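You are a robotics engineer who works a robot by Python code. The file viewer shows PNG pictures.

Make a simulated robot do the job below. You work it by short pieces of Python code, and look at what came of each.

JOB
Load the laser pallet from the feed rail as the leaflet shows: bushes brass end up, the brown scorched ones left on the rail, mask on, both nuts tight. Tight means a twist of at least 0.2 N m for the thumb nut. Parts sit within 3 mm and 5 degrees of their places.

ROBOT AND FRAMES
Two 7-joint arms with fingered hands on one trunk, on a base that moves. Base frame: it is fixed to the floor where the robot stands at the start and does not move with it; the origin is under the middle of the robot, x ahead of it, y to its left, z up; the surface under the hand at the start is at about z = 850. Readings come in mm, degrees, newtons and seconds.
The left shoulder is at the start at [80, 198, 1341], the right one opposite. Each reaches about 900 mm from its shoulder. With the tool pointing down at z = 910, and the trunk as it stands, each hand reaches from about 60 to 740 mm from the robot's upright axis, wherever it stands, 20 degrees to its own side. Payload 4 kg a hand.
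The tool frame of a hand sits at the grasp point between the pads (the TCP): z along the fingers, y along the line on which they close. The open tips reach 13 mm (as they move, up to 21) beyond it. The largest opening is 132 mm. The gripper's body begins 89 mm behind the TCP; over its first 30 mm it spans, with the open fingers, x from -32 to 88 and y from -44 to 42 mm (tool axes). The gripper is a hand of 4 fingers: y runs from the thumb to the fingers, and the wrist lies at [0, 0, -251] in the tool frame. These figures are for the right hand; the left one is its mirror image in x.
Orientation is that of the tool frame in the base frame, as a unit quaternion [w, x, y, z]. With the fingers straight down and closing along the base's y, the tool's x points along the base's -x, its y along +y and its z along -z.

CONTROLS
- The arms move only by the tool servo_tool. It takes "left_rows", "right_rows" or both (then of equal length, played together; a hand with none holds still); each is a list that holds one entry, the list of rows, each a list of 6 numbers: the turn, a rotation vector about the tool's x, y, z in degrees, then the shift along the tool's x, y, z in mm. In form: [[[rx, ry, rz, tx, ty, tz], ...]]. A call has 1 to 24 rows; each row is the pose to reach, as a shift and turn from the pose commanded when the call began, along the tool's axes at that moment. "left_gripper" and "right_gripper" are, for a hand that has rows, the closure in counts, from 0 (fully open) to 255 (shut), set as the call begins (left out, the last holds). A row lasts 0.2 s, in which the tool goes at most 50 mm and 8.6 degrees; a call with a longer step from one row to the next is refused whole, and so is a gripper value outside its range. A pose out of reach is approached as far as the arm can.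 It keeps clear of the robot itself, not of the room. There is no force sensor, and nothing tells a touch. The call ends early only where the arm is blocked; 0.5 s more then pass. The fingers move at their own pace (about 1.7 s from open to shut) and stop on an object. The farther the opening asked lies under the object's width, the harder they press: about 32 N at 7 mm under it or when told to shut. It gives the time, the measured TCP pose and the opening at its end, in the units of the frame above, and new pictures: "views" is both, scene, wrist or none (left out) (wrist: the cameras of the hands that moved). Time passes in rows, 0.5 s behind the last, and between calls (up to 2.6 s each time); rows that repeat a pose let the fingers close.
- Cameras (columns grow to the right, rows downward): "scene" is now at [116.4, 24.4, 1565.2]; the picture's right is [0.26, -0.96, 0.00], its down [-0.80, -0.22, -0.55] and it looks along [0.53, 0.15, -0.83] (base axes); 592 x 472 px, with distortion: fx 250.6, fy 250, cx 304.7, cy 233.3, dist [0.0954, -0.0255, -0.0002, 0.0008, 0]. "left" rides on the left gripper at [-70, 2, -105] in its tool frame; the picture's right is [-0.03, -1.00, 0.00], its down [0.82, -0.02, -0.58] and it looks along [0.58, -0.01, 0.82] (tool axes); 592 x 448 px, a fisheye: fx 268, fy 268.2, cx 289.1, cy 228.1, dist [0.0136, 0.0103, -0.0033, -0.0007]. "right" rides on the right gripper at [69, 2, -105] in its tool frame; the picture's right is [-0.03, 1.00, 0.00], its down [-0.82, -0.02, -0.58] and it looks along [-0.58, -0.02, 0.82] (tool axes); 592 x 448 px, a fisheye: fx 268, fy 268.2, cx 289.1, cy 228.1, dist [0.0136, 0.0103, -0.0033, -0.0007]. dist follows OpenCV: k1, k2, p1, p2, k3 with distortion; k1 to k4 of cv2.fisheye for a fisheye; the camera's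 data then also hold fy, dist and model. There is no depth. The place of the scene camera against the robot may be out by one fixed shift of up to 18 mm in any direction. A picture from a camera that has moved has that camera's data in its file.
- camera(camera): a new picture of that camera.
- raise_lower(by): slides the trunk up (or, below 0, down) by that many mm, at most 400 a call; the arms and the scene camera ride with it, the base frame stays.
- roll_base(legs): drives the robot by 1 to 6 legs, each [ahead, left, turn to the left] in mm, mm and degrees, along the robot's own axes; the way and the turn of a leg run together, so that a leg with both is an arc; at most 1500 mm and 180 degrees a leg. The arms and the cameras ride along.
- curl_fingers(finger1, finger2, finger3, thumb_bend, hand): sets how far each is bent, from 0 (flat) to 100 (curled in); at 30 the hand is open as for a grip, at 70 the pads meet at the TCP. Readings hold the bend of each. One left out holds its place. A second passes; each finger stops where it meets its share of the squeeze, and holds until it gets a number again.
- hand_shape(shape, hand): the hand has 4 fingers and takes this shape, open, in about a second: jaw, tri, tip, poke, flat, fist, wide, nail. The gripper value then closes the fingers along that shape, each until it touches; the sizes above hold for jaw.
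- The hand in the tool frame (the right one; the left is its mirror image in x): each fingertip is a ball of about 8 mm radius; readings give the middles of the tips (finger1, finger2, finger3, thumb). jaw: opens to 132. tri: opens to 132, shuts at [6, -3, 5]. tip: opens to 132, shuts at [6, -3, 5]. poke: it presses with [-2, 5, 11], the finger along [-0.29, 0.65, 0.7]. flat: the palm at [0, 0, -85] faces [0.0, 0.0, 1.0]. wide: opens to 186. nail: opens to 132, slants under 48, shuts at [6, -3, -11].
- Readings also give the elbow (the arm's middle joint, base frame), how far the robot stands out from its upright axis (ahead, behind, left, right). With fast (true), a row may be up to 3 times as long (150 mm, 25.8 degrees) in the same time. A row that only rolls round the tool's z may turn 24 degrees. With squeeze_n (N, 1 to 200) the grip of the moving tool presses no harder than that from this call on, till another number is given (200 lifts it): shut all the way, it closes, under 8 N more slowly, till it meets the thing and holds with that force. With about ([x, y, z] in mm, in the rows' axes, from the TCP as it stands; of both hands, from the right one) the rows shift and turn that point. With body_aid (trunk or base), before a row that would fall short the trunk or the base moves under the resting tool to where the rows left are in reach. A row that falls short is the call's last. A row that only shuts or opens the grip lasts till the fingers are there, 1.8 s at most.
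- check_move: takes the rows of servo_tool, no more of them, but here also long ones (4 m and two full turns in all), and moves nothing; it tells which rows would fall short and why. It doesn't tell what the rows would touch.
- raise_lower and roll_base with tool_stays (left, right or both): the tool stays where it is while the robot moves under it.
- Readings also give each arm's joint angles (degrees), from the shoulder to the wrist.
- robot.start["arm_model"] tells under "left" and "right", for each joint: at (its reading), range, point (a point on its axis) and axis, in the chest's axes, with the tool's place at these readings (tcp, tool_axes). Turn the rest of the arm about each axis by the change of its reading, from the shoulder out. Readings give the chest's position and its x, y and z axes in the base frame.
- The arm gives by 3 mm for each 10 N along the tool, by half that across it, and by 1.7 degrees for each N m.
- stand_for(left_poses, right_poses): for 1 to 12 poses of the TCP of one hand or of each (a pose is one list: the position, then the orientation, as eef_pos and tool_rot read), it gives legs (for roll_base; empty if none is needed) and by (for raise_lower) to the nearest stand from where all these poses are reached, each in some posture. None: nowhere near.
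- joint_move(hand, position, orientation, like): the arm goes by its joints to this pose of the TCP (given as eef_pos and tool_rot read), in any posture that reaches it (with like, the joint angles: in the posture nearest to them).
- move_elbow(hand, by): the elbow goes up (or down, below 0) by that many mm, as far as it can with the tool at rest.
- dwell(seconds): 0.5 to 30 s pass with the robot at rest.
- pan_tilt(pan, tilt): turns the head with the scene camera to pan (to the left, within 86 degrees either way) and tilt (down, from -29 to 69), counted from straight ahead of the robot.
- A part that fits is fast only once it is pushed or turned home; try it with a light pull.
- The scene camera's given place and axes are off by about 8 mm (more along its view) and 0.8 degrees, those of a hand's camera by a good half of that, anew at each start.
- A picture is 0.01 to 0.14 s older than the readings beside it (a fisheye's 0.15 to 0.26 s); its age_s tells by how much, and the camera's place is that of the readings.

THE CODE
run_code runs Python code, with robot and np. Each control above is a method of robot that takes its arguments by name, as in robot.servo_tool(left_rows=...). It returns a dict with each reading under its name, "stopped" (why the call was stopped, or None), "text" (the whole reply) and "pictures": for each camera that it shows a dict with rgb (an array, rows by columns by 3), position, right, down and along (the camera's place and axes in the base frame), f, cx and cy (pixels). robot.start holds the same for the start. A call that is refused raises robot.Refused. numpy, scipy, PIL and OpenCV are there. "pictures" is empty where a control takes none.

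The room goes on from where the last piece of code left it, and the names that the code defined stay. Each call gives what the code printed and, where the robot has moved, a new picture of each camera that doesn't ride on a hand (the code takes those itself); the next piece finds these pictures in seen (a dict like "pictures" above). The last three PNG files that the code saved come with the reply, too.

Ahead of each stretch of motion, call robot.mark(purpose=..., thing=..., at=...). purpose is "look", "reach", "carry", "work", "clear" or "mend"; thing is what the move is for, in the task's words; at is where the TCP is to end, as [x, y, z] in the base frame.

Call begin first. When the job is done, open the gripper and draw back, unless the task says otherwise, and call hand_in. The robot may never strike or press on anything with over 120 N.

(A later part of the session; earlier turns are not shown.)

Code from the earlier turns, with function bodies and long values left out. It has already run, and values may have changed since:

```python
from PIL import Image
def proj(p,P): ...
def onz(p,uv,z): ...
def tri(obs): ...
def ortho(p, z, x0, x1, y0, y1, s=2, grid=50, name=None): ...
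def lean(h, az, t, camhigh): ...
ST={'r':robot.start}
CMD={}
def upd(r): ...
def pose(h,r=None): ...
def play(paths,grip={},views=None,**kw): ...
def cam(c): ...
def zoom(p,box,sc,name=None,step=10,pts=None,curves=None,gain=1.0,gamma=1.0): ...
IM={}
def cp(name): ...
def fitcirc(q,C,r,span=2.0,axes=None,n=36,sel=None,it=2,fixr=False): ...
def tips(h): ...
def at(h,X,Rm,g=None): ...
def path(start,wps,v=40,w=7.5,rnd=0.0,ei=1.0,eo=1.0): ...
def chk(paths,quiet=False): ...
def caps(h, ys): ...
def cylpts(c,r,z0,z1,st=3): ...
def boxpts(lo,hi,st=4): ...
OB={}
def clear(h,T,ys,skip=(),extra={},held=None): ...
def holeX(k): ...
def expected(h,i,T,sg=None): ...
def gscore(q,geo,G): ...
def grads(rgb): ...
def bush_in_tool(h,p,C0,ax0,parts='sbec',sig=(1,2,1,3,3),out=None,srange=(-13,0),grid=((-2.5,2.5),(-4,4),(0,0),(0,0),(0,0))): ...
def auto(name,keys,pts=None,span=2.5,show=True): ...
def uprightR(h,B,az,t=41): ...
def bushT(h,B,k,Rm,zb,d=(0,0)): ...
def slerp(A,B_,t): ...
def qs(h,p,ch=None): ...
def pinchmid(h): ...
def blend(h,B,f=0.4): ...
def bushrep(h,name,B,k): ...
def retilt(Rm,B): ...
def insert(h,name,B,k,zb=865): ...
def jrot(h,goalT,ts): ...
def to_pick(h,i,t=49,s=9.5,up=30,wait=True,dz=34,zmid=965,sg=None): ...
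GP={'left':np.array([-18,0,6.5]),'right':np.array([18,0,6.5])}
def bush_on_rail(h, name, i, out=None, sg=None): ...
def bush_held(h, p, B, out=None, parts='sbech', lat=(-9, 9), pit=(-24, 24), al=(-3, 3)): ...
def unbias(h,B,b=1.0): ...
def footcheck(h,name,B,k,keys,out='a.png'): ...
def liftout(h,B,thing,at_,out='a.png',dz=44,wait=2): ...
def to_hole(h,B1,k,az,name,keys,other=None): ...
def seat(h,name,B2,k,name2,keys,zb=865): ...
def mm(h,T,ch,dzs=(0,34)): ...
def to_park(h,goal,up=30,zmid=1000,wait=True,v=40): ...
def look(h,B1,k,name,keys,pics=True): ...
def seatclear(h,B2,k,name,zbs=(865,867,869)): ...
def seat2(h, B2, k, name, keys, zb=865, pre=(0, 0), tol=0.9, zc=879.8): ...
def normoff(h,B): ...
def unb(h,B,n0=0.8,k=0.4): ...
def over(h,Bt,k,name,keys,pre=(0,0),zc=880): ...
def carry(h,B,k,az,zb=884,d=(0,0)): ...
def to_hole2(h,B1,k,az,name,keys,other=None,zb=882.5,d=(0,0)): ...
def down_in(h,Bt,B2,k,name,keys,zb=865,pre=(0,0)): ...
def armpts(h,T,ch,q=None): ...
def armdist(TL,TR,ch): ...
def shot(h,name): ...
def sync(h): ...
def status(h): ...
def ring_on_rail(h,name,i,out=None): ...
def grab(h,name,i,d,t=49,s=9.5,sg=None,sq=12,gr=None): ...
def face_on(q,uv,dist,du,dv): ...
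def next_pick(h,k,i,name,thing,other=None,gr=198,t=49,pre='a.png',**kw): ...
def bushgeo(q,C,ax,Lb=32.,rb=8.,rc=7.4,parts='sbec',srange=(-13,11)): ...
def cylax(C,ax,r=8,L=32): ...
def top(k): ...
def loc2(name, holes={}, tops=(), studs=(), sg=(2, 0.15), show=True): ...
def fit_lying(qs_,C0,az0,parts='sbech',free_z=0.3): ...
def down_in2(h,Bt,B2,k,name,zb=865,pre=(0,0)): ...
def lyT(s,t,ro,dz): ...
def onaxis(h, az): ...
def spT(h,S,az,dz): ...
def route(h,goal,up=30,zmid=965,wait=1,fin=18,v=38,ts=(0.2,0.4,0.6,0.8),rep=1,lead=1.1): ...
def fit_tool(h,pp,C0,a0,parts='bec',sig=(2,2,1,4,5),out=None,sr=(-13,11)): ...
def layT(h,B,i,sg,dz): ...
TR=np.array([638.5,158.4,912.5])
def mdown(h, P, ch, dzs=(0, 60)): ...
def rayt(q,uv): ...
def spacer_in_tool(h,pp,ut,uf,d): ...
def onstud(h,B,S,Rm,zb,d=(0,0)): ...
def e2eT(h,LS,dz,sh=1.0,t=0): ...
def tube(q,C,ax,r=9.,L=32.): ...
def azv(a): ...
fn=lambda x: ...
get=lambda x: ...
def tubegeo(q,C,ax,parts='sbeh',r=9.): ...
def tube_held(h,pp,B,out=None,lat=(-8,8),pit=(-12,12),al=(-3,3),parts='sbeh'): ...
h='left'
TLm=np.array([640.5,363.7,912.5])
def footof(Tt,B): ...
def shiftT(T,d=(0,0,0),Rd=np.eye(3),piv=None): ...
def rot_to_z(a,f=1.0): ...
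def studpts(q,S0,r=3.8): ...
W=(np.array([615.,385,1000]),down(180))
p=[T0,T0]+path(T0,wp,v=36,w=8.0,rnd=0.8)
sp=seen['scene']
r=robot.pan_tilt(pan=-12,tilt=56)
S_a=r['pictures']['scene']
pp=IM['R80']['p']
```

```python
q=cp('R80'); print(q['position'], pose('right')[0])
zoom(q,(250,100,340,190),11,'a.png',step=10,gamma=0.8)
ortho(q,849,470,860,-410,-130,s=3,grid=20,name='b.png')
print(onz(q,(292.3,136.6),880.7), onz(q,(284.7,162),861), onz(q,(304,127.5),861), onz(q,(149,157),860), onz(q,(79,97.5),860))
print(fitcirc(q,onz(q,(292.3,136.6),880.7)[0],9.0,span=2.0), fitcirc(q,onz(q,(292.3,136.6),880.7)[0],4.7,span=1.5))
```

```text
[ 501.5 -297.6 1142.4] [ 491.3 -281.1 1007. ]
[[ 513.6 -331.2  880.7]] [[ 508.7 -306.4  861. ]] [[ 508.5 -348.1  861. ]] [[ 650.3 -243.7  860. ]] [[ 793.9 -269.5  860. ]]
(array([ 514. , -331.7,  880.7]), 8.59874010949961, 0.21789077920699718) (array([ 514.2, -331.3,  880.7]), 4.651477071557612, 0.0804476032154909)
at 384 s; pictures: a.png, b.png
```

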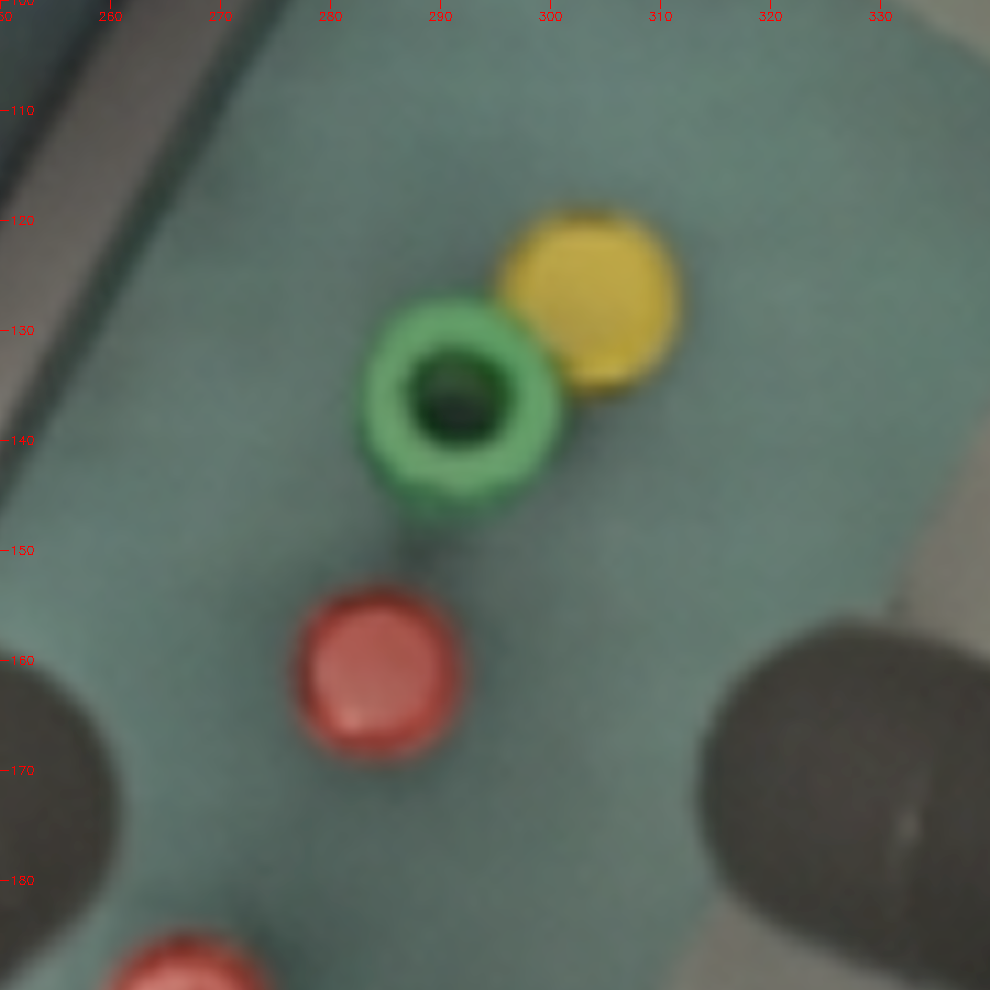

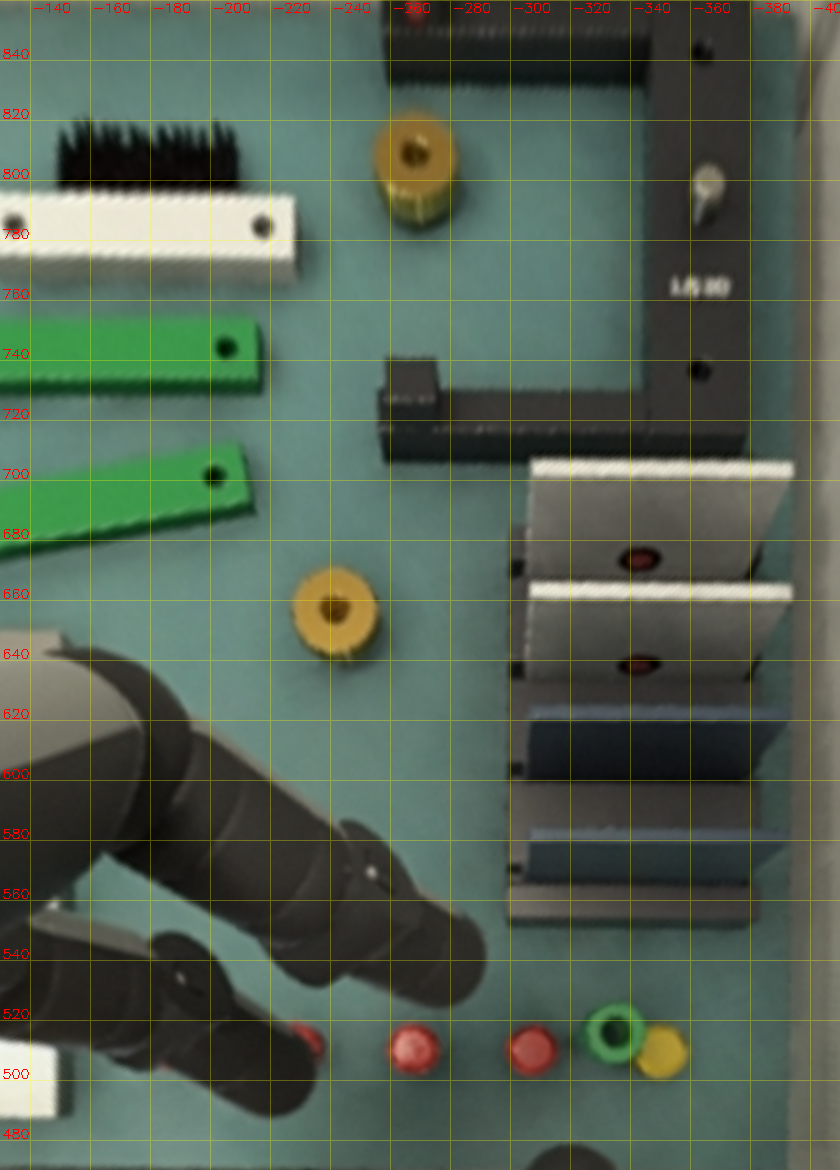

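```python
print(GP, OB['sidewall'].min(0),OB['sidewall'].max(0), OB['extr'].min(0),OB['extr'].max(0), OB['wall'].min(0), OB['wall'].max(0))
print([ (k,holeX(k).round(1).tolist()) for k in ('X1','Y1','Z1','X4','Y4','Z4')])
OB['rack']=np.vstack([boxpts((551,-383,849),(683,-299,861))]+[boxpts((x-3,-377,861),(x+3,-304,z),3) for x,z in ((568,906),(602,906),(636,912),(670,912))])
OB['caps']=np.vstack([cylpts(np.array([x,y]),8.7,849,862,2) for x,y in ((508.7,-306.4),(508.5,-348.1),(509.5,-268.5),(510,-231),(510,-195))])
OB['brk']=np.vstack([boxpts((705,-379,849),(722,-258,862)),boxpts((705,-278,849),(731,-258,866)),boxpts((705,-379,849),(848,-345,862)),boxpts((831,-379,849),(848,-258,862))])
OB['brush2']=np.vstack([boxpts((766,-232,849),(787,-130,859)),boxpts((787,-212,849),(812,-150,857))])
OB['bars']=np.vstack([boxpts((729,-220,849),(750,-120,854)),boxpts((675,-217,849),(709,-120,854))])
OB['sp1']=cylpts(TLm[:2],9,863,895,3)
ch=np.array(ST['r']['chest position'],float)
h='right'
for az,t,hi in ((120,25,True),(120,41,False)):
    Rm=lean(h,az,t,hi); print(az,t,hi,Rm.round(2).tolist())
print(onaxis(h,120).round(2).tolist())
print(caps(h,(23,23,23,23)))
```

```text
{'left': array([-18. ,   0. ,   6.5]), 'right': array([18. ,  0. ,  6.5])} [   0. -400.  849.] [ 853. -399. 1400.] [592.  45. 849.] [675. 118. 912.] [ 852. -390.  849.] [ 853.  830. 1400.]
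[('X1', [674.2, 207.6, 0.0]), ('Y1', [639.1, 206.9, 0.0]), ('Z1', [604.1, 208.2, 0.0]), ('X4', [674.6, 315.5, 0.0]), ('Y4', [640.1, 314.8, 0.0]), ('Z4', [604.6, 316.1, 0.0])]
120 25 True [[0.45, -0.87, 0.21], [-0.78, -0.5, -0.37], [0.42, 0.0, -0.91]]
120 41 False [[-0.38, 0.87, 0.33], [0.65, 0.5, -0.57], [-0.66, -0.0, -0.75]]
[[0.46, -0.87, 0.2], [-0.79, -0.5, -0.35], [0.4, 0.0, -0.92]]
[(array([ 18,  38, -88]), array([ 18. ,  49. , -41.8]), 11.5), (array([ 18. ,  49. , -41.8]), array([ 18. ,  38.4, -11.6]), 10), (array([ 18. ,  38.4, -11.6]), array([18, 23,  5]), 8.1), (array([-18,  38, -88]), array([-18. ,  49. , -41.8]), 11.5), (array([-18. ,  49. , -41.8]), array([-18. ,  38.4, -11.6]), 10), (array([-18. ,  38.4, -11.6]), array([-18,  23,   5]), 8.1), (array([-18, -38, -88]), array([-18. , -49. , -41.8]), 11.5), (array([-18. , -49. , -41.8]), array([-18. , -38.4, -11.6]), 10), (array([-18. , -38.4, -11.6]), array([-18, -23,   5]), 8.1), (array([ 18, -38, -88]), array([ 18. , -49. , -41.8]), 11.5), (array([ 18. , -49. , -41.8]), array([ 18. , -38.4, -11.6]), 10), (array([ 18. , -38.4, -11.6]), array([ 18, -23,   5]), 8.1), (array([   0.,    0., -150.]), array([   0.,    0., -200.]), 48), (array([   0.,    0., -250.]), array([   0.,    0., -251.]), 75)]
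at 384 s; pictures: none, as the robot has not moved
```

```python
SP2=np.array([514.1,-331.5,880.7])
OB['sidewall']=boxpts((300,-396,849),(853,-395,1400),6)
res=[]
for hi,ts in ((False,(0,10,20,30,40)),(True,(5,10,15,20))):
    for t in ts:
        pick=[];plc=[]
        for az in range(0,360,15):
            Rm=lean(h,az,t,hi)
            T=at(h,SP2+[0,0,-9],Rm)
            if 60<=az<=195:
                c=clear(h,T,(22,22,22,22)); m=mm(h,T,ch,(0,60))
                pick.append((az,c[0],c[1],m))
            T=at(h,np.array([TR[0],TR[1],894.8-9+6]),Rm)
            c=clear(h,T,(22,22,22,22),skip=('tR',)); 
            if c[0]>1.5:
                plc.append((az,c[0],c[1],mm(h,T,ch,(0,50))))
        print('hi' if hi else 'lo',t,'PICK',[x for x in pick if x[1]>1.5 and x[3]>5]); print('    PLACE',[x for x in plc if x[3]>5])
```

```text
lo 0 PICK []
    PLACE [(330, 2.8, 'Z1', 27)]
lo 10 PICK []
    PLACE [(270, 4.1, 'Z1', 14), (330, 2.7, 'extr', 20), (345, 3.1, 'extr', 24)]
lo 20 PICK []
    PLACE [(105, 1.6, 'extr', 14), (240, 2.7, 'Y1', 6)]
lo 30 PICK []
    PLACE [(105, 5.7, 'extr', 10), (120, 2.7, 'extr', 22)]
lo 40 PICK []
    PLACE [(90, 6.4, 'extr', 7), (105, 9.9, 'extr', 8), (120, 6.3, 'extr', 19)]
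hi 5 PICK [(135, 1.9, 'sidewall', 23), (150, 3.4, 'caps', 22)]
    PLACE [(150, 2.2, 'Z1', 30)]
hi 10 PICK [(120, 2.5, 'caps', 23), (150, 3.1, 'caps', 16), (165, 3.5, 'caps', 12)]
    PLACE []
hi 15 PICK [(150, 1.6, 'caps', 12), (165, 3.4, 'caps', 9)]
    PLACE []
hi 20 PICK []
    PLACE []
at 384 s; pictures: none, as the robot has not moved
```

```python
for t in (20,30,40):
    row=[]
    for az in range(90,200,10):
        T=at(h,SP2+[0,0,-9],lean(h,az,t,False))
        c=clear(h,T,(21,21,21,21)); m=mm(h,T,ch,(0,))
        row.append((az,c[0],c[1],c[2],m))
    print('lo',t,row)
for t in (0,5,10,15):
    row=[]
    for az in range(100,200,10):
        T=at(h,SP2+[0,0,-9],lean(h,az,t,True))
        c=clear(h,T,(21,21,21,21)); m=mm(h,T,ch,(0,))
        row.append((az,c[0],c[1],c[2],m))
    print('hi',t,row)
print()
for zb in (6,14,22):
  for t in (5,10):
    row=[]
    for az in range(0,360,15):
        T=at(h,np.array([TR[0],TR[1],894.8-9+zb]),lean(h,az,t,True))
        c=clear(h,T,(21,21,21,21),skip=('tR',))
        if c[0]>2: row.append((az,c[0],c[1],mm(h,T,ch,(0,))))
    print('place hi',t,'zb',zb,row)
print(np.unique(OB['extr'][:,:2].round(0),axis=0)[::12].tolist())
```

```text
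lo 20 [(90, -3.4, 'rack', 'f11', 35), (100, -2.3, 'rack', 'f21', 30), (110, -4.6, 'rack', 'f21', 25), (120, -5.8, 'rack', 'f21', 20), (130, -5.5, 'rack', 'f21', 16), (140, -3.9, 'rack', 'f21', 11), (150, -1.5, 'rack', 'f21', 7), (160, 1.1, 'sidewall', 'f30', 4), (170, 0.8, 'sidewall', 'wr1', 2), (180, -11.5, 'sidewall', 'wr1', 2), (190, -23.8, 'sidewall', 'wr1', 2)]
lo 30 [(90, -4.6, 'rack', 'f11', 40), (100, -0.4, 'rack', 'f11', 35), (110, -1.7, 'rack', 'f21', 28), (120, -2.2, 'rack', 'f21', 20), (130, -1.6, 'rack', 'f21', 12), (140, 0.3, 'rack', 'f21', 4), (150, 3.2, 'rack', 'f21', -1), (160, 3.5, 'caps', 'th2', -1), (170, 2.9, 'caps', 'f12', -1), (180, -11.5, 'sidewall', 'wr1', -1), (190, -31.1, 'sidewall', 'wr1', -1)]
lo 40 [(90, -6.6, 'rack', 'f10', 36), (100, 2.0, 'rack', 'f21', 39), (110, 1.1, 'rack', 'f21', 34), (120, 1.3, 'rack', 'f21', 23), (130, 2.6, 'rack', 'f21', 10), (140, 2.7, 'caps', 'th2', -1), (150, 3.1, 'caps', 'th2', -1), (160, 3.4, 'caps', 'th2', 4), (170, 2.8, 'caps', 'f12', 6), (180, -11.4, 'sidewall', 'wr1', 5), (190, -37.8, 'sidewall', 'wr1', 4)]
hi 0 [(100, -1.9, 'rack', 'th1', 27), (110, -0.1, 'rack', 'th1', 27), (120, 0.0, 'sidewall', 'cam', 27), (130, 0.0, 'sidewall', 'cam', 27), (140, 0.0, 'sidewall', 'cam', 27), (150, -2.5, 'sidewall', 'wr1', 24), (160, -5.3, 'sidewall', 'wr1', 20), (170, -8.3, 'sidewall', 'wr1', 15), (180, -11.5, 'sidewall', 'wr1', 6), (190, -14.6, 'sidewall', 'wr1', 4)]
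hi 5 [(100, -1.4, 'rack', 'th1', 27), (110, 0.0, 'sidewall', 'cam', 26), (120, 0.0, 'sidewall', 'cam', 25), (130, 0.2, 'sidewall', 'cam', 23), (140, 3.1, 'caps', 'f12', 22), (150, 3.6, 'caps', 'f12', 22), (160, 2.3, 'sidewall', 'wr1', 18), (170, -4.5, 'sidewall', 'wr1', 12), (180, -11.5, 'sidewall', 'wr1', 5), (190, -18.5, 'sidewall', 'wr1', 1)]
hi 10 [(100, -1.1, 'rack', 'th1', 28), (110, 1.8, 'rack', 'th1', 25), (120, 1.9, 'caps', 'f32', 23), (130, 0.6, 'caps', 'f32', 20), (140, 1.0, 'caps', 'f32', 18), (150, 3.0, 'caps', 'f32', 16), (160, 3.6, 'caps', 'f12', 15), (170, -0.6, 'sidewall', 'wr1', 9), (180, -11.5, 'sidewall', 'wr1', 2), (190, -22.3, 'sidewall', 'wr1', 2)]
hi 15 [(100, -0.8, 'rack', 'th1', 30), (110, 2.7, 'rack', 'th1', 26), (120, 0.4, 'caps', 'f32', 22), (130, -1.2, 'caps', 'f32', 18), (140, -0.8, 'caps', 'f32', 15), (150, 1.4, 'caps', 'f32', 12), (160, 3.6, 'caps', 'f12', 9), (170, 3.1, 'caps', 'th2', 6), (180, -11.5, 'sidewall', 'wr1', -1), (190, -26.1, 'sidewall', 'wr1', 3)]

place hi 5 zb 6 [(150, 2.2, 'Z1', 30)]
place hi 10 zb 6 []
place hi 5 zb 14 [(90, 3.1, 'Z1', 31), (150, 3.8, 'Z1', 30), (165, 3.8, 'Z1', 31)]
place hi 10 zb 14 [(150, 3.1, 'Z1', 33)]
place hi 5 zb 22 [(15, 4.5, 'extr', 28), (30, 6.4, 'extr', 29), (45, 4.3, 'Y1', 30), (60, 3.3, 'Y1', 31), (75, 4.9, 'Y1', 31), (90, 7.9, 'Z1', 32), (105, 4.5, 'Y1', 34), (120, 3.4, 'Y1', 33), (135, 4.7, 'Y1', 31), (150, 8.0, 'Z1', 33), (165, 9.1, 'Z1', 31), (180, 4.1, 'extr', 29), (225, 2.5, 'extr', 24)]
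place hi 10 zb 22 [(15, 4.6, 'extr', 28), (30, 6.6, 'X1', 31), (75, 2.3, 'Y1', 35), (90, 6.0, 'Z1', 35), (150, 6.2, 'Z1', 36), (165, 7.0, 'Z1', 32)]
[[592.0, 45.0], [592.0, 95.0], [597.0, 74.0], [601.0, 53.0], [601.0, 104.0], [606.0, 83.0], [610.0, 62.0], [610.0, 112.0], [615.0, 91.0], [645.0, 69.0], [645.0, 118.0], [649.0, 90.0], [654.0, 61.0], [654.0, 110.0], [658.0, 82.0], [662.0, 53.0], [662.0, 102.0], [666.0, 73.0], [671.0, 45.0], [671.0, 94.0], [675.0, 65.0], [675.0, 114.0]]
at 384 s; pictures: none, as the robot has not moved
```

```python
def clr_all(h,T,ys,skip=(),n=3):
    out=[];sk=list(skip)
    for i in range(n):
        c=clear(h,T,ys,skip=tuple(sk)); out.append(c); sk.append(c[1])
    return out
for az in (145,150,155):
  for t in (6,8,10):
    Rm=lean(h,az,t,True)
    T=at(h,SP2+[0,0,-9],Rm)
    print(az,t,'pick',clr_all(h,T,(21,21,21,21)),mm(h,T,ch,(0,60)))
    for zb in (10,16):
        T=at(h,np.array([TR[0],TR[1],894.8-9+zb]),Rm)
        print('      place',zb,clr_all(h,T,(21,21,21,21),skip=('tR',),n=2),clr_all(h,T,(21,12,12,21),skip=('tR',),n=2))
print(pose('right')[1].round(2), tips('right'))
```

```text
145 6 pick [(3.3, 'caps', 'f12'), (8.8, 'sidewall', 'cam'), (12.7, 'table', 'f32')] 21
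      place 10 [(1.3, 'Y1', 'f32'), (4.6, 'Z1', 'f32')] [(5.0, 'Z1', 'f32'), (5.8, 'Y1', 'f31')]
      place 16 [(4.9, 'Y1', 'f32'), (5.7, 'Z1', 'f32')] [(7.2, 'Z1', 'f32'), (8.9, 'extr', 'f11')]
145 8 pick [(2.6, 'caps', 'f32'), (10.3, 'sidewall', 'cam'), (11.4, 'table', 'f32')] 19
      place 10 [(0.6, 'Y1', 'f32'), (4.6, 'Z1', 'f32')] [(4.6, 'Z1', 'f32'), (4.7, 'Y1', 'f31')]
      place 16 [(4.1, 'Y1', 'f32'), (5.4, 'Z1', 'f32')] [(6.7, 'Z1', 'f32'), (9.1, 'extr', 'f11')]
145 10 pick [(1.8, 'caps', 'f32'), (10.2, 'table', 'f32'), (12.9, 'sidewall', 'cam')] 17
      place 10 [(0.0, 'Y1', 'f32'), (4.7, 'Z1', 'f32')] [(3.7, 'Y1', 'f31'), (4.2, 'Z1', 'f32')]
      place 16 [(3.3, 'Y1', 'f32'), (5.2, 'Z1', 'f32')] [(6.2, 'Z1', 'f32'), (8.5, 'Y1', 'f32')]
150 6 pick [(3.6, 'caps', 'f12'), (10.9, 'sidewall', 'wr1'), (13.0, 'table', 'f32')] 21
      place 10 [(2.7, 'Z1', 'f32'), (4.7, 'Y1', 'f32')] [(4.3, 'Z1', 'f32'), (5.5, 'extr', 'f11')]
      place 16 [(4.3, 'Z1', 'f32'), (7.5, 'extr', 'f11')] [(7.2, 'Z1', 'f32'), (7.5, 'extr', 'f11')]
150 8 pick [(3.6, 'caps', 'f12'), (11.8, 'table', 'f32'), (13.4, 'sidewall', 'cam')] 18
      place 10 [(2.4, 'Z1', 'f32'), (4.1, 'Y1', 'f32')] [(3.6, 'Z1', 'f32'), (5.7, 'extr', 'f11')]
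      place 16 [(3.9, 'Z1', 'f32'), (7.3, 'Y1', 'f32')] [(6.5, 'Z1', 'f32'), (7.6, 'extr', 'f11')]
150 10 pick [(3.0, 'caps', 'f32'), (10.6, 'table', 'f32'), (14.7, 'sidewall', 'f10')] 16
      place 10 [(2.1, 'Z1', 'f32'), (3.6, 'Y1', 'f32')] [(3.0, 'Z1', 'f32'), (6.0, 'extr', 'f11')]
      place 16 [(3.6, 'Z1', 'f32'), (6.6, 'Y1', 'f32')] [(5.8, 'Z1', 'f32'), (7.8, 'extr', 'f11')]
155 6 pick [(3.8, 'caps', 'f12'), (7.4, 'sidewall', 'wr1'), (12.9, 'table', 'f32')] 20
      place 10 [(1.2, 'Z1', 'f32'), (4.7, 'extr', 'f11')] [(4.1, 'Z1', 'f32'), (4.7, 'extr', 'f11')]
      place 16 [(3.8, 'Z1', 'f32'), (6.9, 'extr', 'f11')] [(6.9, 'extr', 'f11'), (7.7, 'Z1', 'f32')]
155 8 pick [(3.8, 'caps', 'f12'), (11.2, 'sidewall', 'wr1'), (11.7, 'table', 'f32')] 18
      place 10 [(0.7, 'Z1', 'f32'), (4.7, 'extr', 'f11')] [(3.2, 'Z1', 'f32'), (4.7, 'extr', 'f11')]
      place 16 [(3.3, 'Z1', 'f32'), (6.9, 'extr', 'f11')] [(6.8, 'Z1', 'f32'), (6.9, 'extr', 'f11')]
155 10 pick [(3.8, 'caps', 'f12'), (10.5, 'table', 'f32'), (12.0, 'sidewall', 'f10')] 16
      place 10 [(0.2, 'Z1', 'f32'), (4.8, 'extr', 'f11')] [(2.4, 'Z1', 'f32'), (4.8, 'extr', 'f11')]
      place 16 [(2.7, 'Z1', 'f32'), (6.9, 'extr', 'f11')] [(5.9, 'Z1', 'f32'), (6.9, 'extr', 'f11')]
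[[ 0.5 -0.9  0.2]
 [-0.8 -0.5 -0.3]
 [ 0.4  0.  -0.9]] [[ 18.3  20.4   4.3]
 [-18.1  20.4   5.5]
 [-18.4 -19.4   4.9]
 [ 18.6 -21.5   5.2]]
at 384 s; pictures: none, as the robot has not moved
```

```python
h='right'
RS=lean(h,150,8,True)
Tg=at(h,SP2+[0,0,-9],RS)
Th=(Tg[0]+[0,0,26],RS)
T0=CMD[h]
p=path(T0,[(0.45*T0[0]+0.55*Th[0]+[0,0,8],slerp(T0[1],RS,0.7)),(Th[0]+[0,0,18],RS),Th],v=30,w=7.5,rnd=0.6,eo=2.0)
p+= [Th,Th]
for T in p: print(T[0].round(0),clear(h,T,(23,23,23,23)))
chk({h:p}); qs(h,p,ch)
```

```text
[ 492. -285.  999.] (55.9, 'sidewall', 'cam')
[ 493. -292.  983.] (45.1, 'sidewall', 'cam')
[ 494. -299.  967.] (36.0, 'sidewall', 'cam')
[ 496. -308.  947.] (26.2, 'sidewall', 'cam')
[ 497. -319.  921.] (15.9, 'sidewall', 'cam')
[ 498. -322.  904.] (13.1, 'sidewall', 'f10')
[ 498. -322.  902.] (13.0, 'sidewall', 'f10')
[ 498. -322.  902.] (13.0, 'sidewall', 'f10')
[ 498. -322.  902.] (13.0, 'sidewall', 'f10')
9 rows: every row is in reach
margins [26, 30, 29, 27, 24, 23, 23, 23, 23] q5 [131, 136, 140] q7 [-107, -140, -147]
at 384 s; pictures: scene
```

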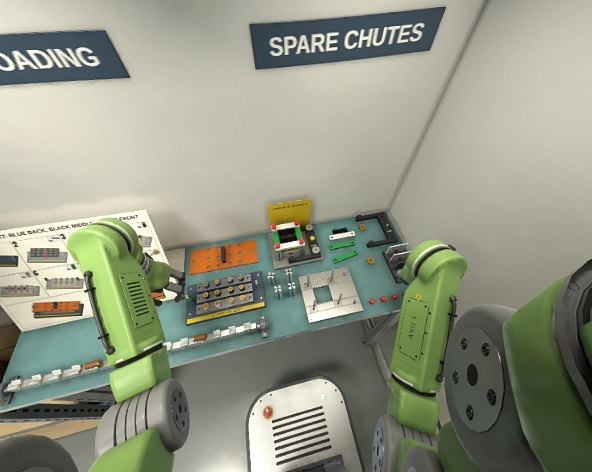

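```python
robot.mark(purpose='reach',thing='second green spacer',at=[float(v) for v in Tg[0].round(0)])
play({h:p},grip={h:198})
shot(h,'R81'); q=cp('R81')
Image.fromarray(q['rgb']).resize((1184,896),Image.BICUBIC).save('a.png')
c1=fitcirc(q,SP2,9.0,span=2.5); c2=fitcirc(q,SP2,4.7,span=2.0); print(c1,c2)
t_=np.linspace(0,6.28,16,endpoint=False)
ring=lambda C,r:np.array(C)+r*np.c_[np.cos(t_),np.sin(t_),0*t_]
zoom(q,(240,90,340,190),10,'b.png',pts=proj(q,np.vstack([ring(c2[0],4.7),ring(c2[0],9),ring(c2[0]-[0,0,32],9)])),gamma=0.7)
print(tips(h), q['position'])
```

```text
right t 386.3 P [ 498.1 -322.3  901.8] err [ 0.2 -0.2  0.2] rot err [-0.  -0.1  0. ] gap 29.3 q [  44.8  -22.    31.4   93.9  142.5  117.6 -144.8] stopped None
(array([ 513.6, -331.9,  880.7]), 8.61969598871024, 0.13248225009150452) (array([ 513.7, -331.8,  880.7]), 4.923462928121918, 0.2092235578245061)
[[ 18.4  22.4   4.9]
 [-18.3  22.3   5.3]
 [-18.1 -22.9   5.1]
 [ 18.1 -23.3   5.2]] [ 545.9 -350.  1027.4]
at 386 s; pictures: scene, a.png, b.png
```

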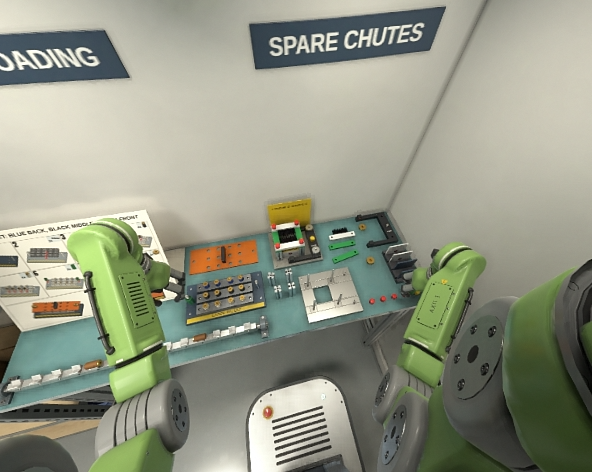

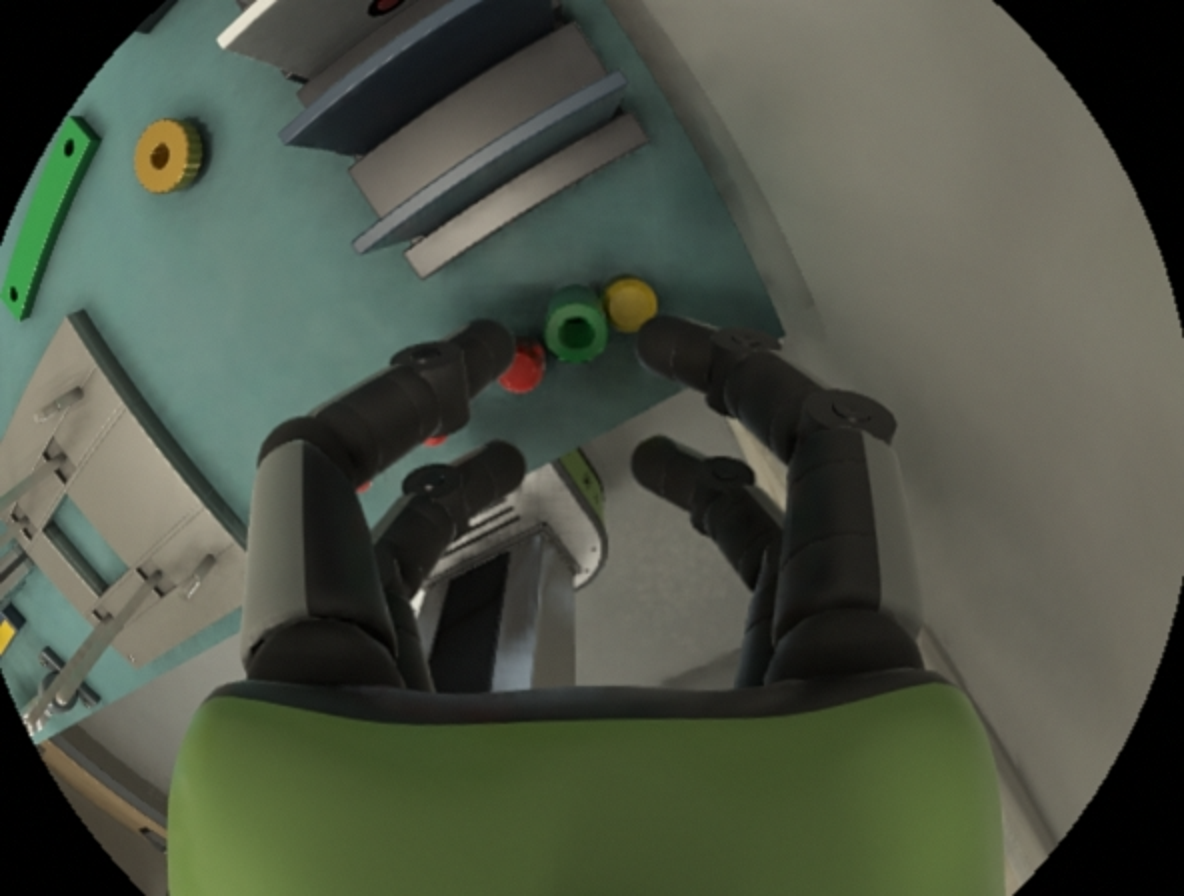

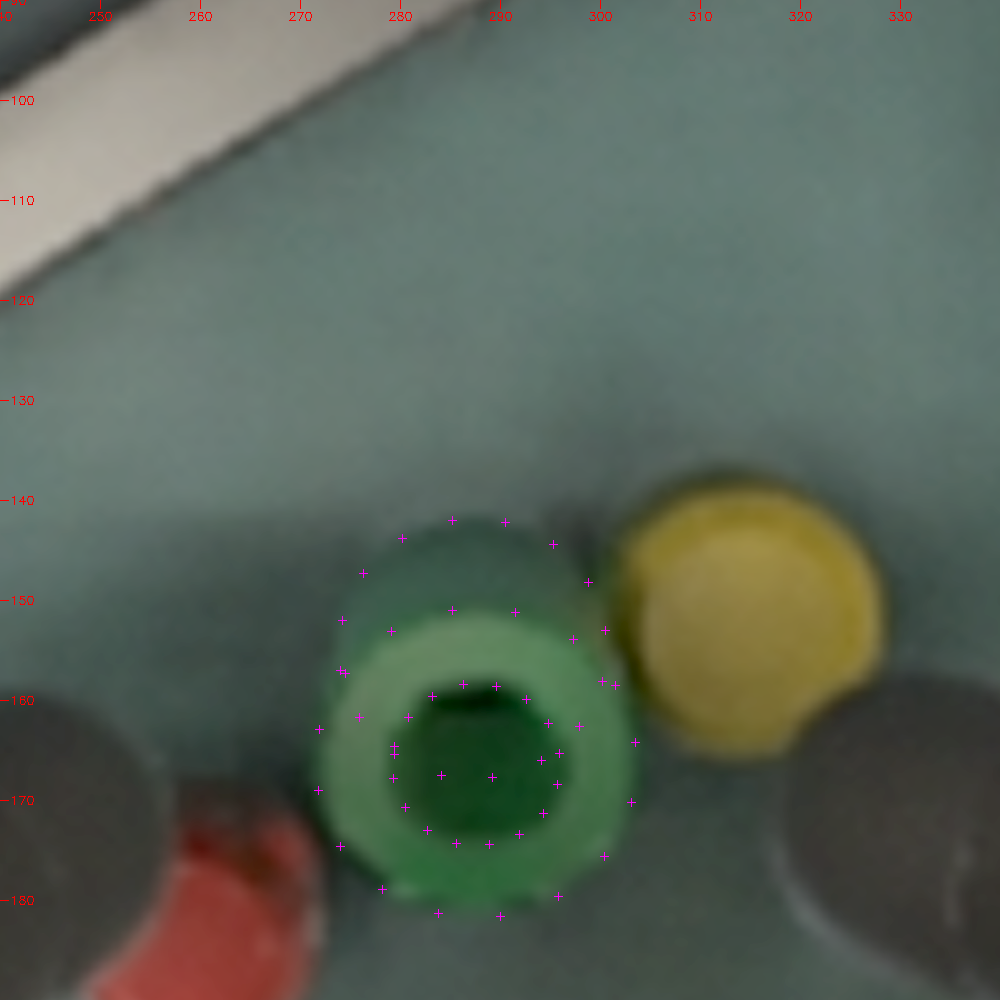

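```python
print(tri([(cp('R80'),(304,127.3)),(cp('R81'),(314,154))]))
SP2=np.array([513.65,-331.85,880.7])
Pm=pose(h)[0]; err=Pm-CMD[h][0]
Tg=at(h,SP2+[0,0,-9],RS,np.array([18.4,0,6.0]))
p=path(CMD[h],[Tg],v=12,eo=2.0)+[Tg,Tg]
print(len(p),clear(h,Tg,(23,23,23,23)))
play({h:p})
shot(h,'R82'); q=cp('R82')
c1=fitcirc(q,SP2,9.0,span=2.5); c2=fitcirc(q,SP2,4.7,span=2.0); print(c1,c2)
P_,R_=pose(h); print('top centre in tool',(R_.T@(c1[0]-P_)).round(2).tolist(),'pinch point in tool',(R_.T@(c1[0]-[0,0,9]-P_)).round(2).tolist())
zoom(q,(220,110,360,230),8,'a.png',pts=proj(q,np.vstack([ring(c2[0],4.7),ring(c2[0],9),ring(c2[0]-[0,0,32],9)])),gamma=0.7)
```

```text
(array([ 508.5, -347.8,  864. ]), [array([ 0., -0.]), array([-0., -0.])])
7 (2.6, 'caps', 'f12')
right t 387.9 P [ 496.7 -324.2  875.7] err [-0.4 -1.9  0.6] rot err [-0.2  0.1 -0.1] gap 29.6 q [  45.1  -20.5   27.9   91.6  145.9  111.1 -141.7] stopped None
(array([ 513.4, -330.7,  880.7]), 8.68499512341226, 0.1234601017139602) (array([ 513.7, -330.8,  880.7]), 4.952499621082527, 0.1251028853277854)
top centre in tool [18.24, -2.7, -2.49] pinch point in tool [16.98, -2.74, 6.42]
at 388 s; pictures: scene, a.png
```

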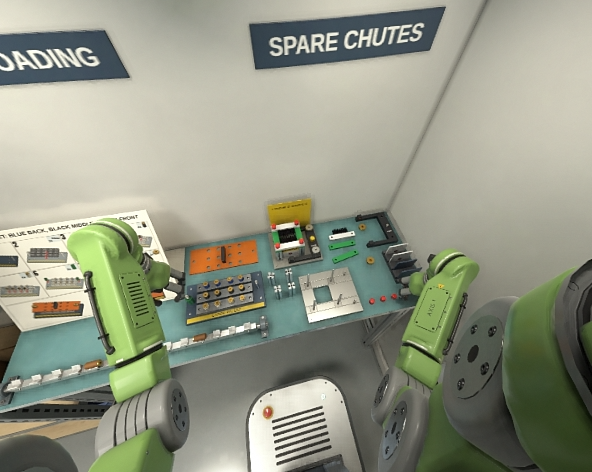

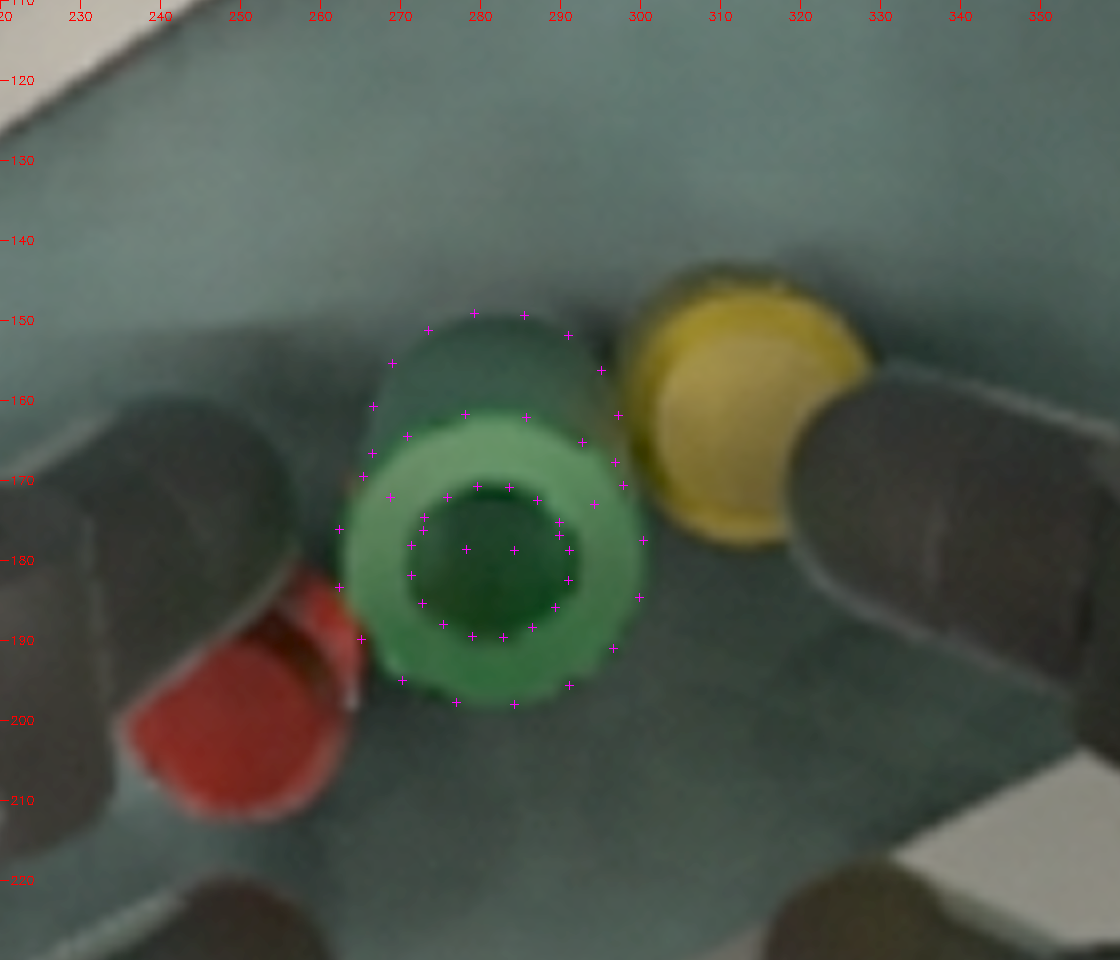

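```python
def uvof(name,C,r,span=2.0):
    q=cp(name); c=fitcirc(q,C,r,span=span); return proj(q,c[0][None])[0],c
for nm,C,r in (('spacer',SP2,4.8),('cap',np.array([508.5,-347.8,864]),5.9)):
    o=[]
    for n in ('R80','R81','R82'):
        uv,c=uvof(n,C,r,1.5); o.append((cp(n),uv)); print(nm,n,uv.round(1),c)
    print(tri(o[:2]),tri([o[0],o[2]]))
q=cp('R82')
Cc=onz(q,(312.5,163.7),864)[0]
zoom(q,(280,130,350,200),14,'a.png',pts=proj(q,np.vstack([ring(Cc,5.9),ring(Cc-[0,0,2.5],8.3),ring(Cc-[0,0,15.3],8.3)])),gamma=0.7)
```

```text
spacer R80 [291.8 136.1] (array([ 514.2, -331.3,  880.7]), 4.653956018930222, 0.08416208733768643)
spacer R81 [287.6 166.5] (array([ 513.7, -331.8,  880.7]), 4.9183930234156765, 0.17999152287133163)
spacer R82 [281.2 180.3] (array([ 513.7, -330.7,  880.7]), 4.94067412032886, 0.12400451841801746)
(array([ 514. , -331.6,  881. ]), [array([ 0.3, -0.1]), array([-0.6, -0.1])]) (array([ 514.2, -331.1,  882.6]), [array([-0.,  0.]), array([0., 0.])])
cap R80 [303.4 126.6] (array([ 509.4, -348.2,  864. ]), 6.414245126885613, 0.1217382435236206)
cap R81 [314.9 153.3] (array([ 508.6, -348.5,  864. ]), 6.603985841274199, 0.12504865042932797)
cap R82 [314.1 163.6] (array([ 508.3, -347.4,  864. ]), 6.333428550095385, 0.09767946587241416)
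(array([ 509.1, -348.2,  865.3]), [array([ 0.3, -0.1]), array([-0.6, -0.1])]) (array([ 509.3, -347.5,  867.7]), [array([-0.,  0.]), array([0., 0.])])
at 388 s; pictures: a.png
```

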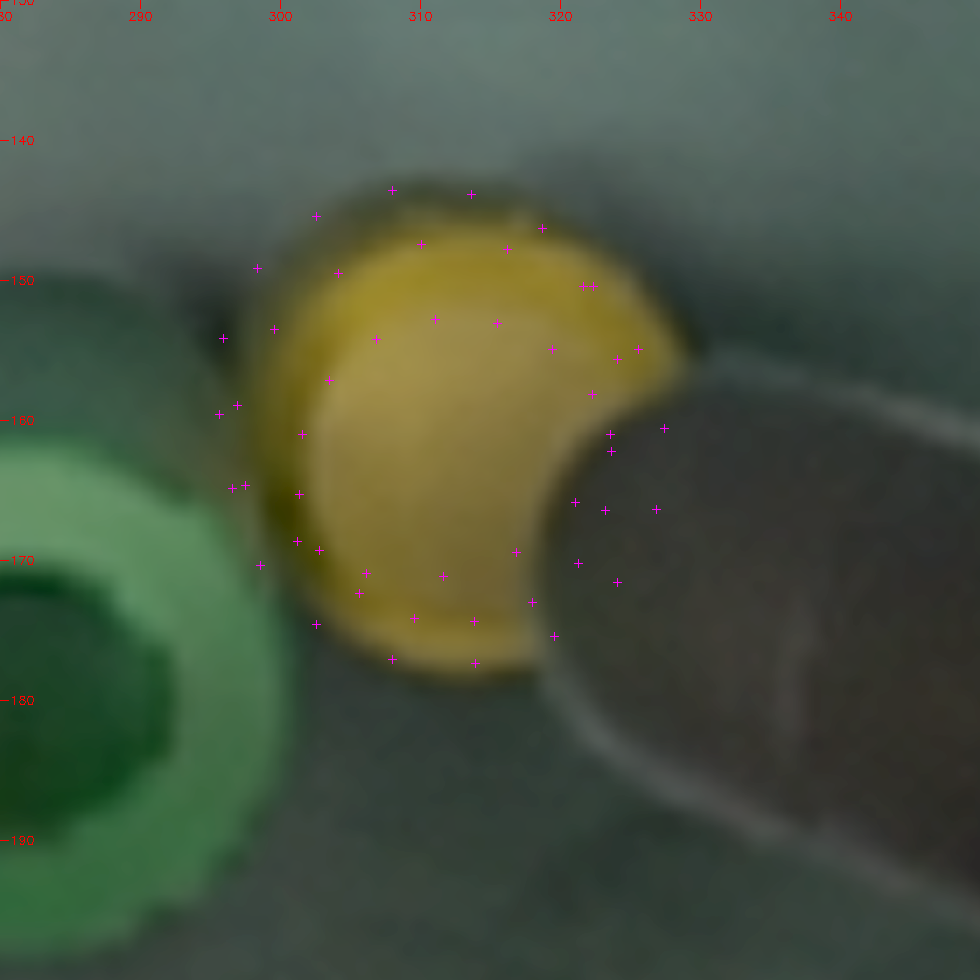

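```python
T0=CMD[h]
d=T0[1]@np.array([-1.3,-1.9,0]); d[2]=1.2
g=shiftT(T0,d)
play({h:[g,g,g]})
shot(h,'R83'); q=cp('R83')
c1=fitcirc(q,SP2,8.7,span=2.5); c2=fitcirc(q,SP2,4.9,span=2.0); print(c1,c2)
P_,R_=pose(h); cc=0.5*(c1[0]+c2[0]); print('top centre in tool',(R_.T@(cc-P_)).round(2).tolist(),'pinch point in tool',(R_.T@(cc-[0,0,8.5]-P_)).round(2).tolist())
zoom(q,(220,110,360,230),8,'a.png',pts=proj(q,np.vstack([ring(c2[0],4.7),ring(c2[0],9),ring(c2[0]-[0,0,32],9)])),gamma=0.7)
```

```text
right t 388.9 P [ 497.5 -322.5  876.3] err [ 0.5 -2.5  0. ] rot err [-0.1  0.1 -0.1] gap 29.6 q [  44.8  -20.9   28.1   92.   145.7  111.4 -141.5] stopped None
(array([ 513.5, -331.3,  880.7]), 8.687801280890438, 0.11164457837030797) (array([ 513.6, -331.4,  880.7]), 5.059012903471047, 0.10607833618210424)
top centre in tool [18.75, -0.38, -1.81] pinch point in tool [17.57, -0.4, 6.6]
at 389 s; pictures: scene, a.png
```

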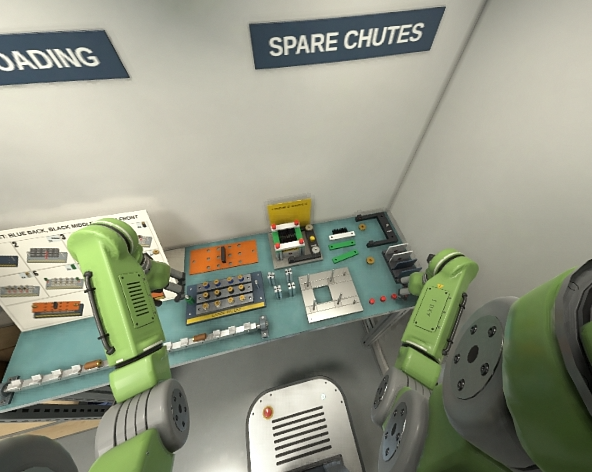

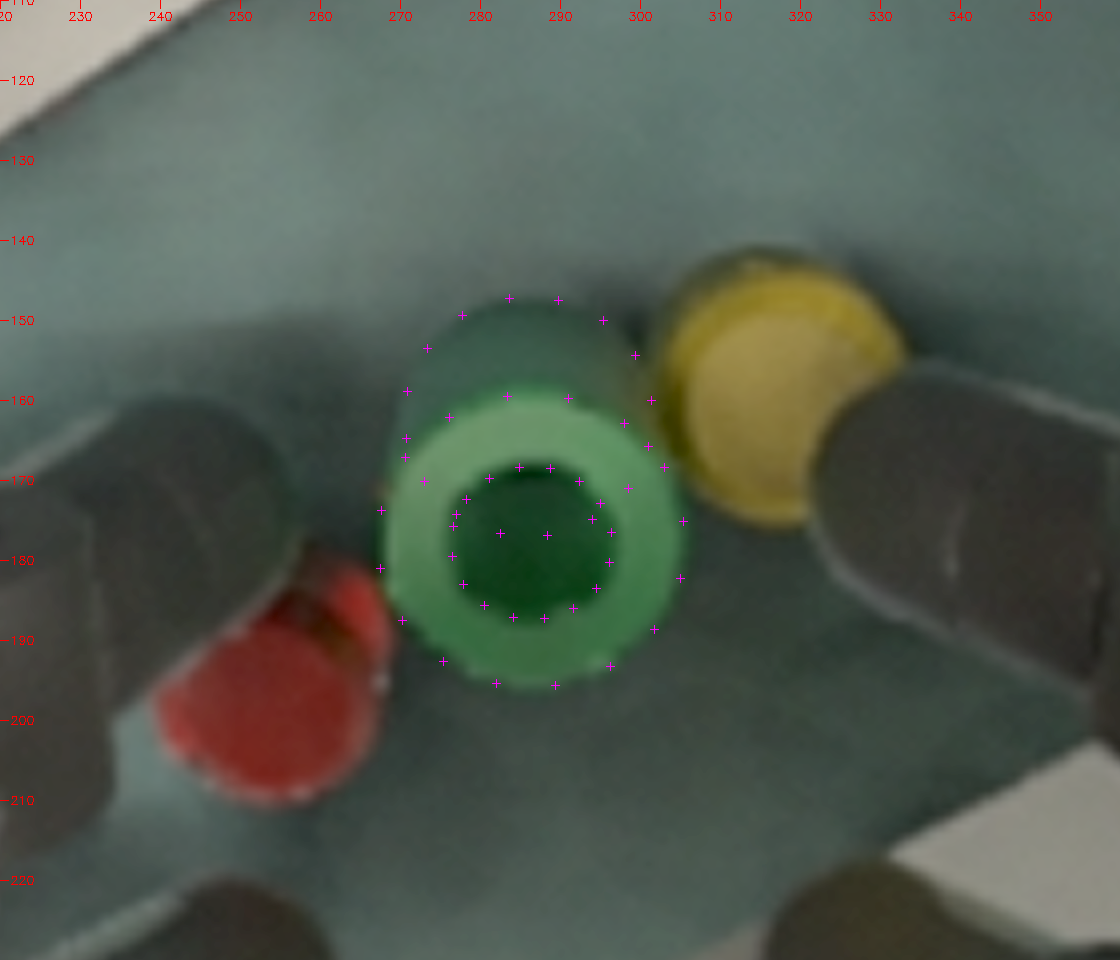

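```python
print(tips(h), ST['r']['right_bend'])
P_,R_=pose(h); print((P_+tips(h)@R_.T).round(1))
ims=[]
for n in ('R81','R82','R83'):
    q=cp(n); zoom(q,(300,140,380,210),7,'t.png',gamma=0.6); ims.append(np.array(Image.open('t.png')))
Image.fromarray(np.hstack(ims)).save('a.png')
q=cam('right'); zoom(q,(220,110,360,230),8,'b.png',gamma=0.7)
```

```text
[[ 17.5  24.4   6.1]
 [-18.3  22.3   5.3]
 [-18.1 -22.9   5.1]
 [ 18.1 -23.3   5.2]] [60.0, 61.0, 61.0, 61.0]
[[ 501.  -352.7  872.7]
 [ 471.3 -333.1  868.6]
 [ 494.1 -294.1  868.7]
 [ 525.3 -311.7  873.6]]
at 389 s; pictures: t.png, a.png, b.png
```

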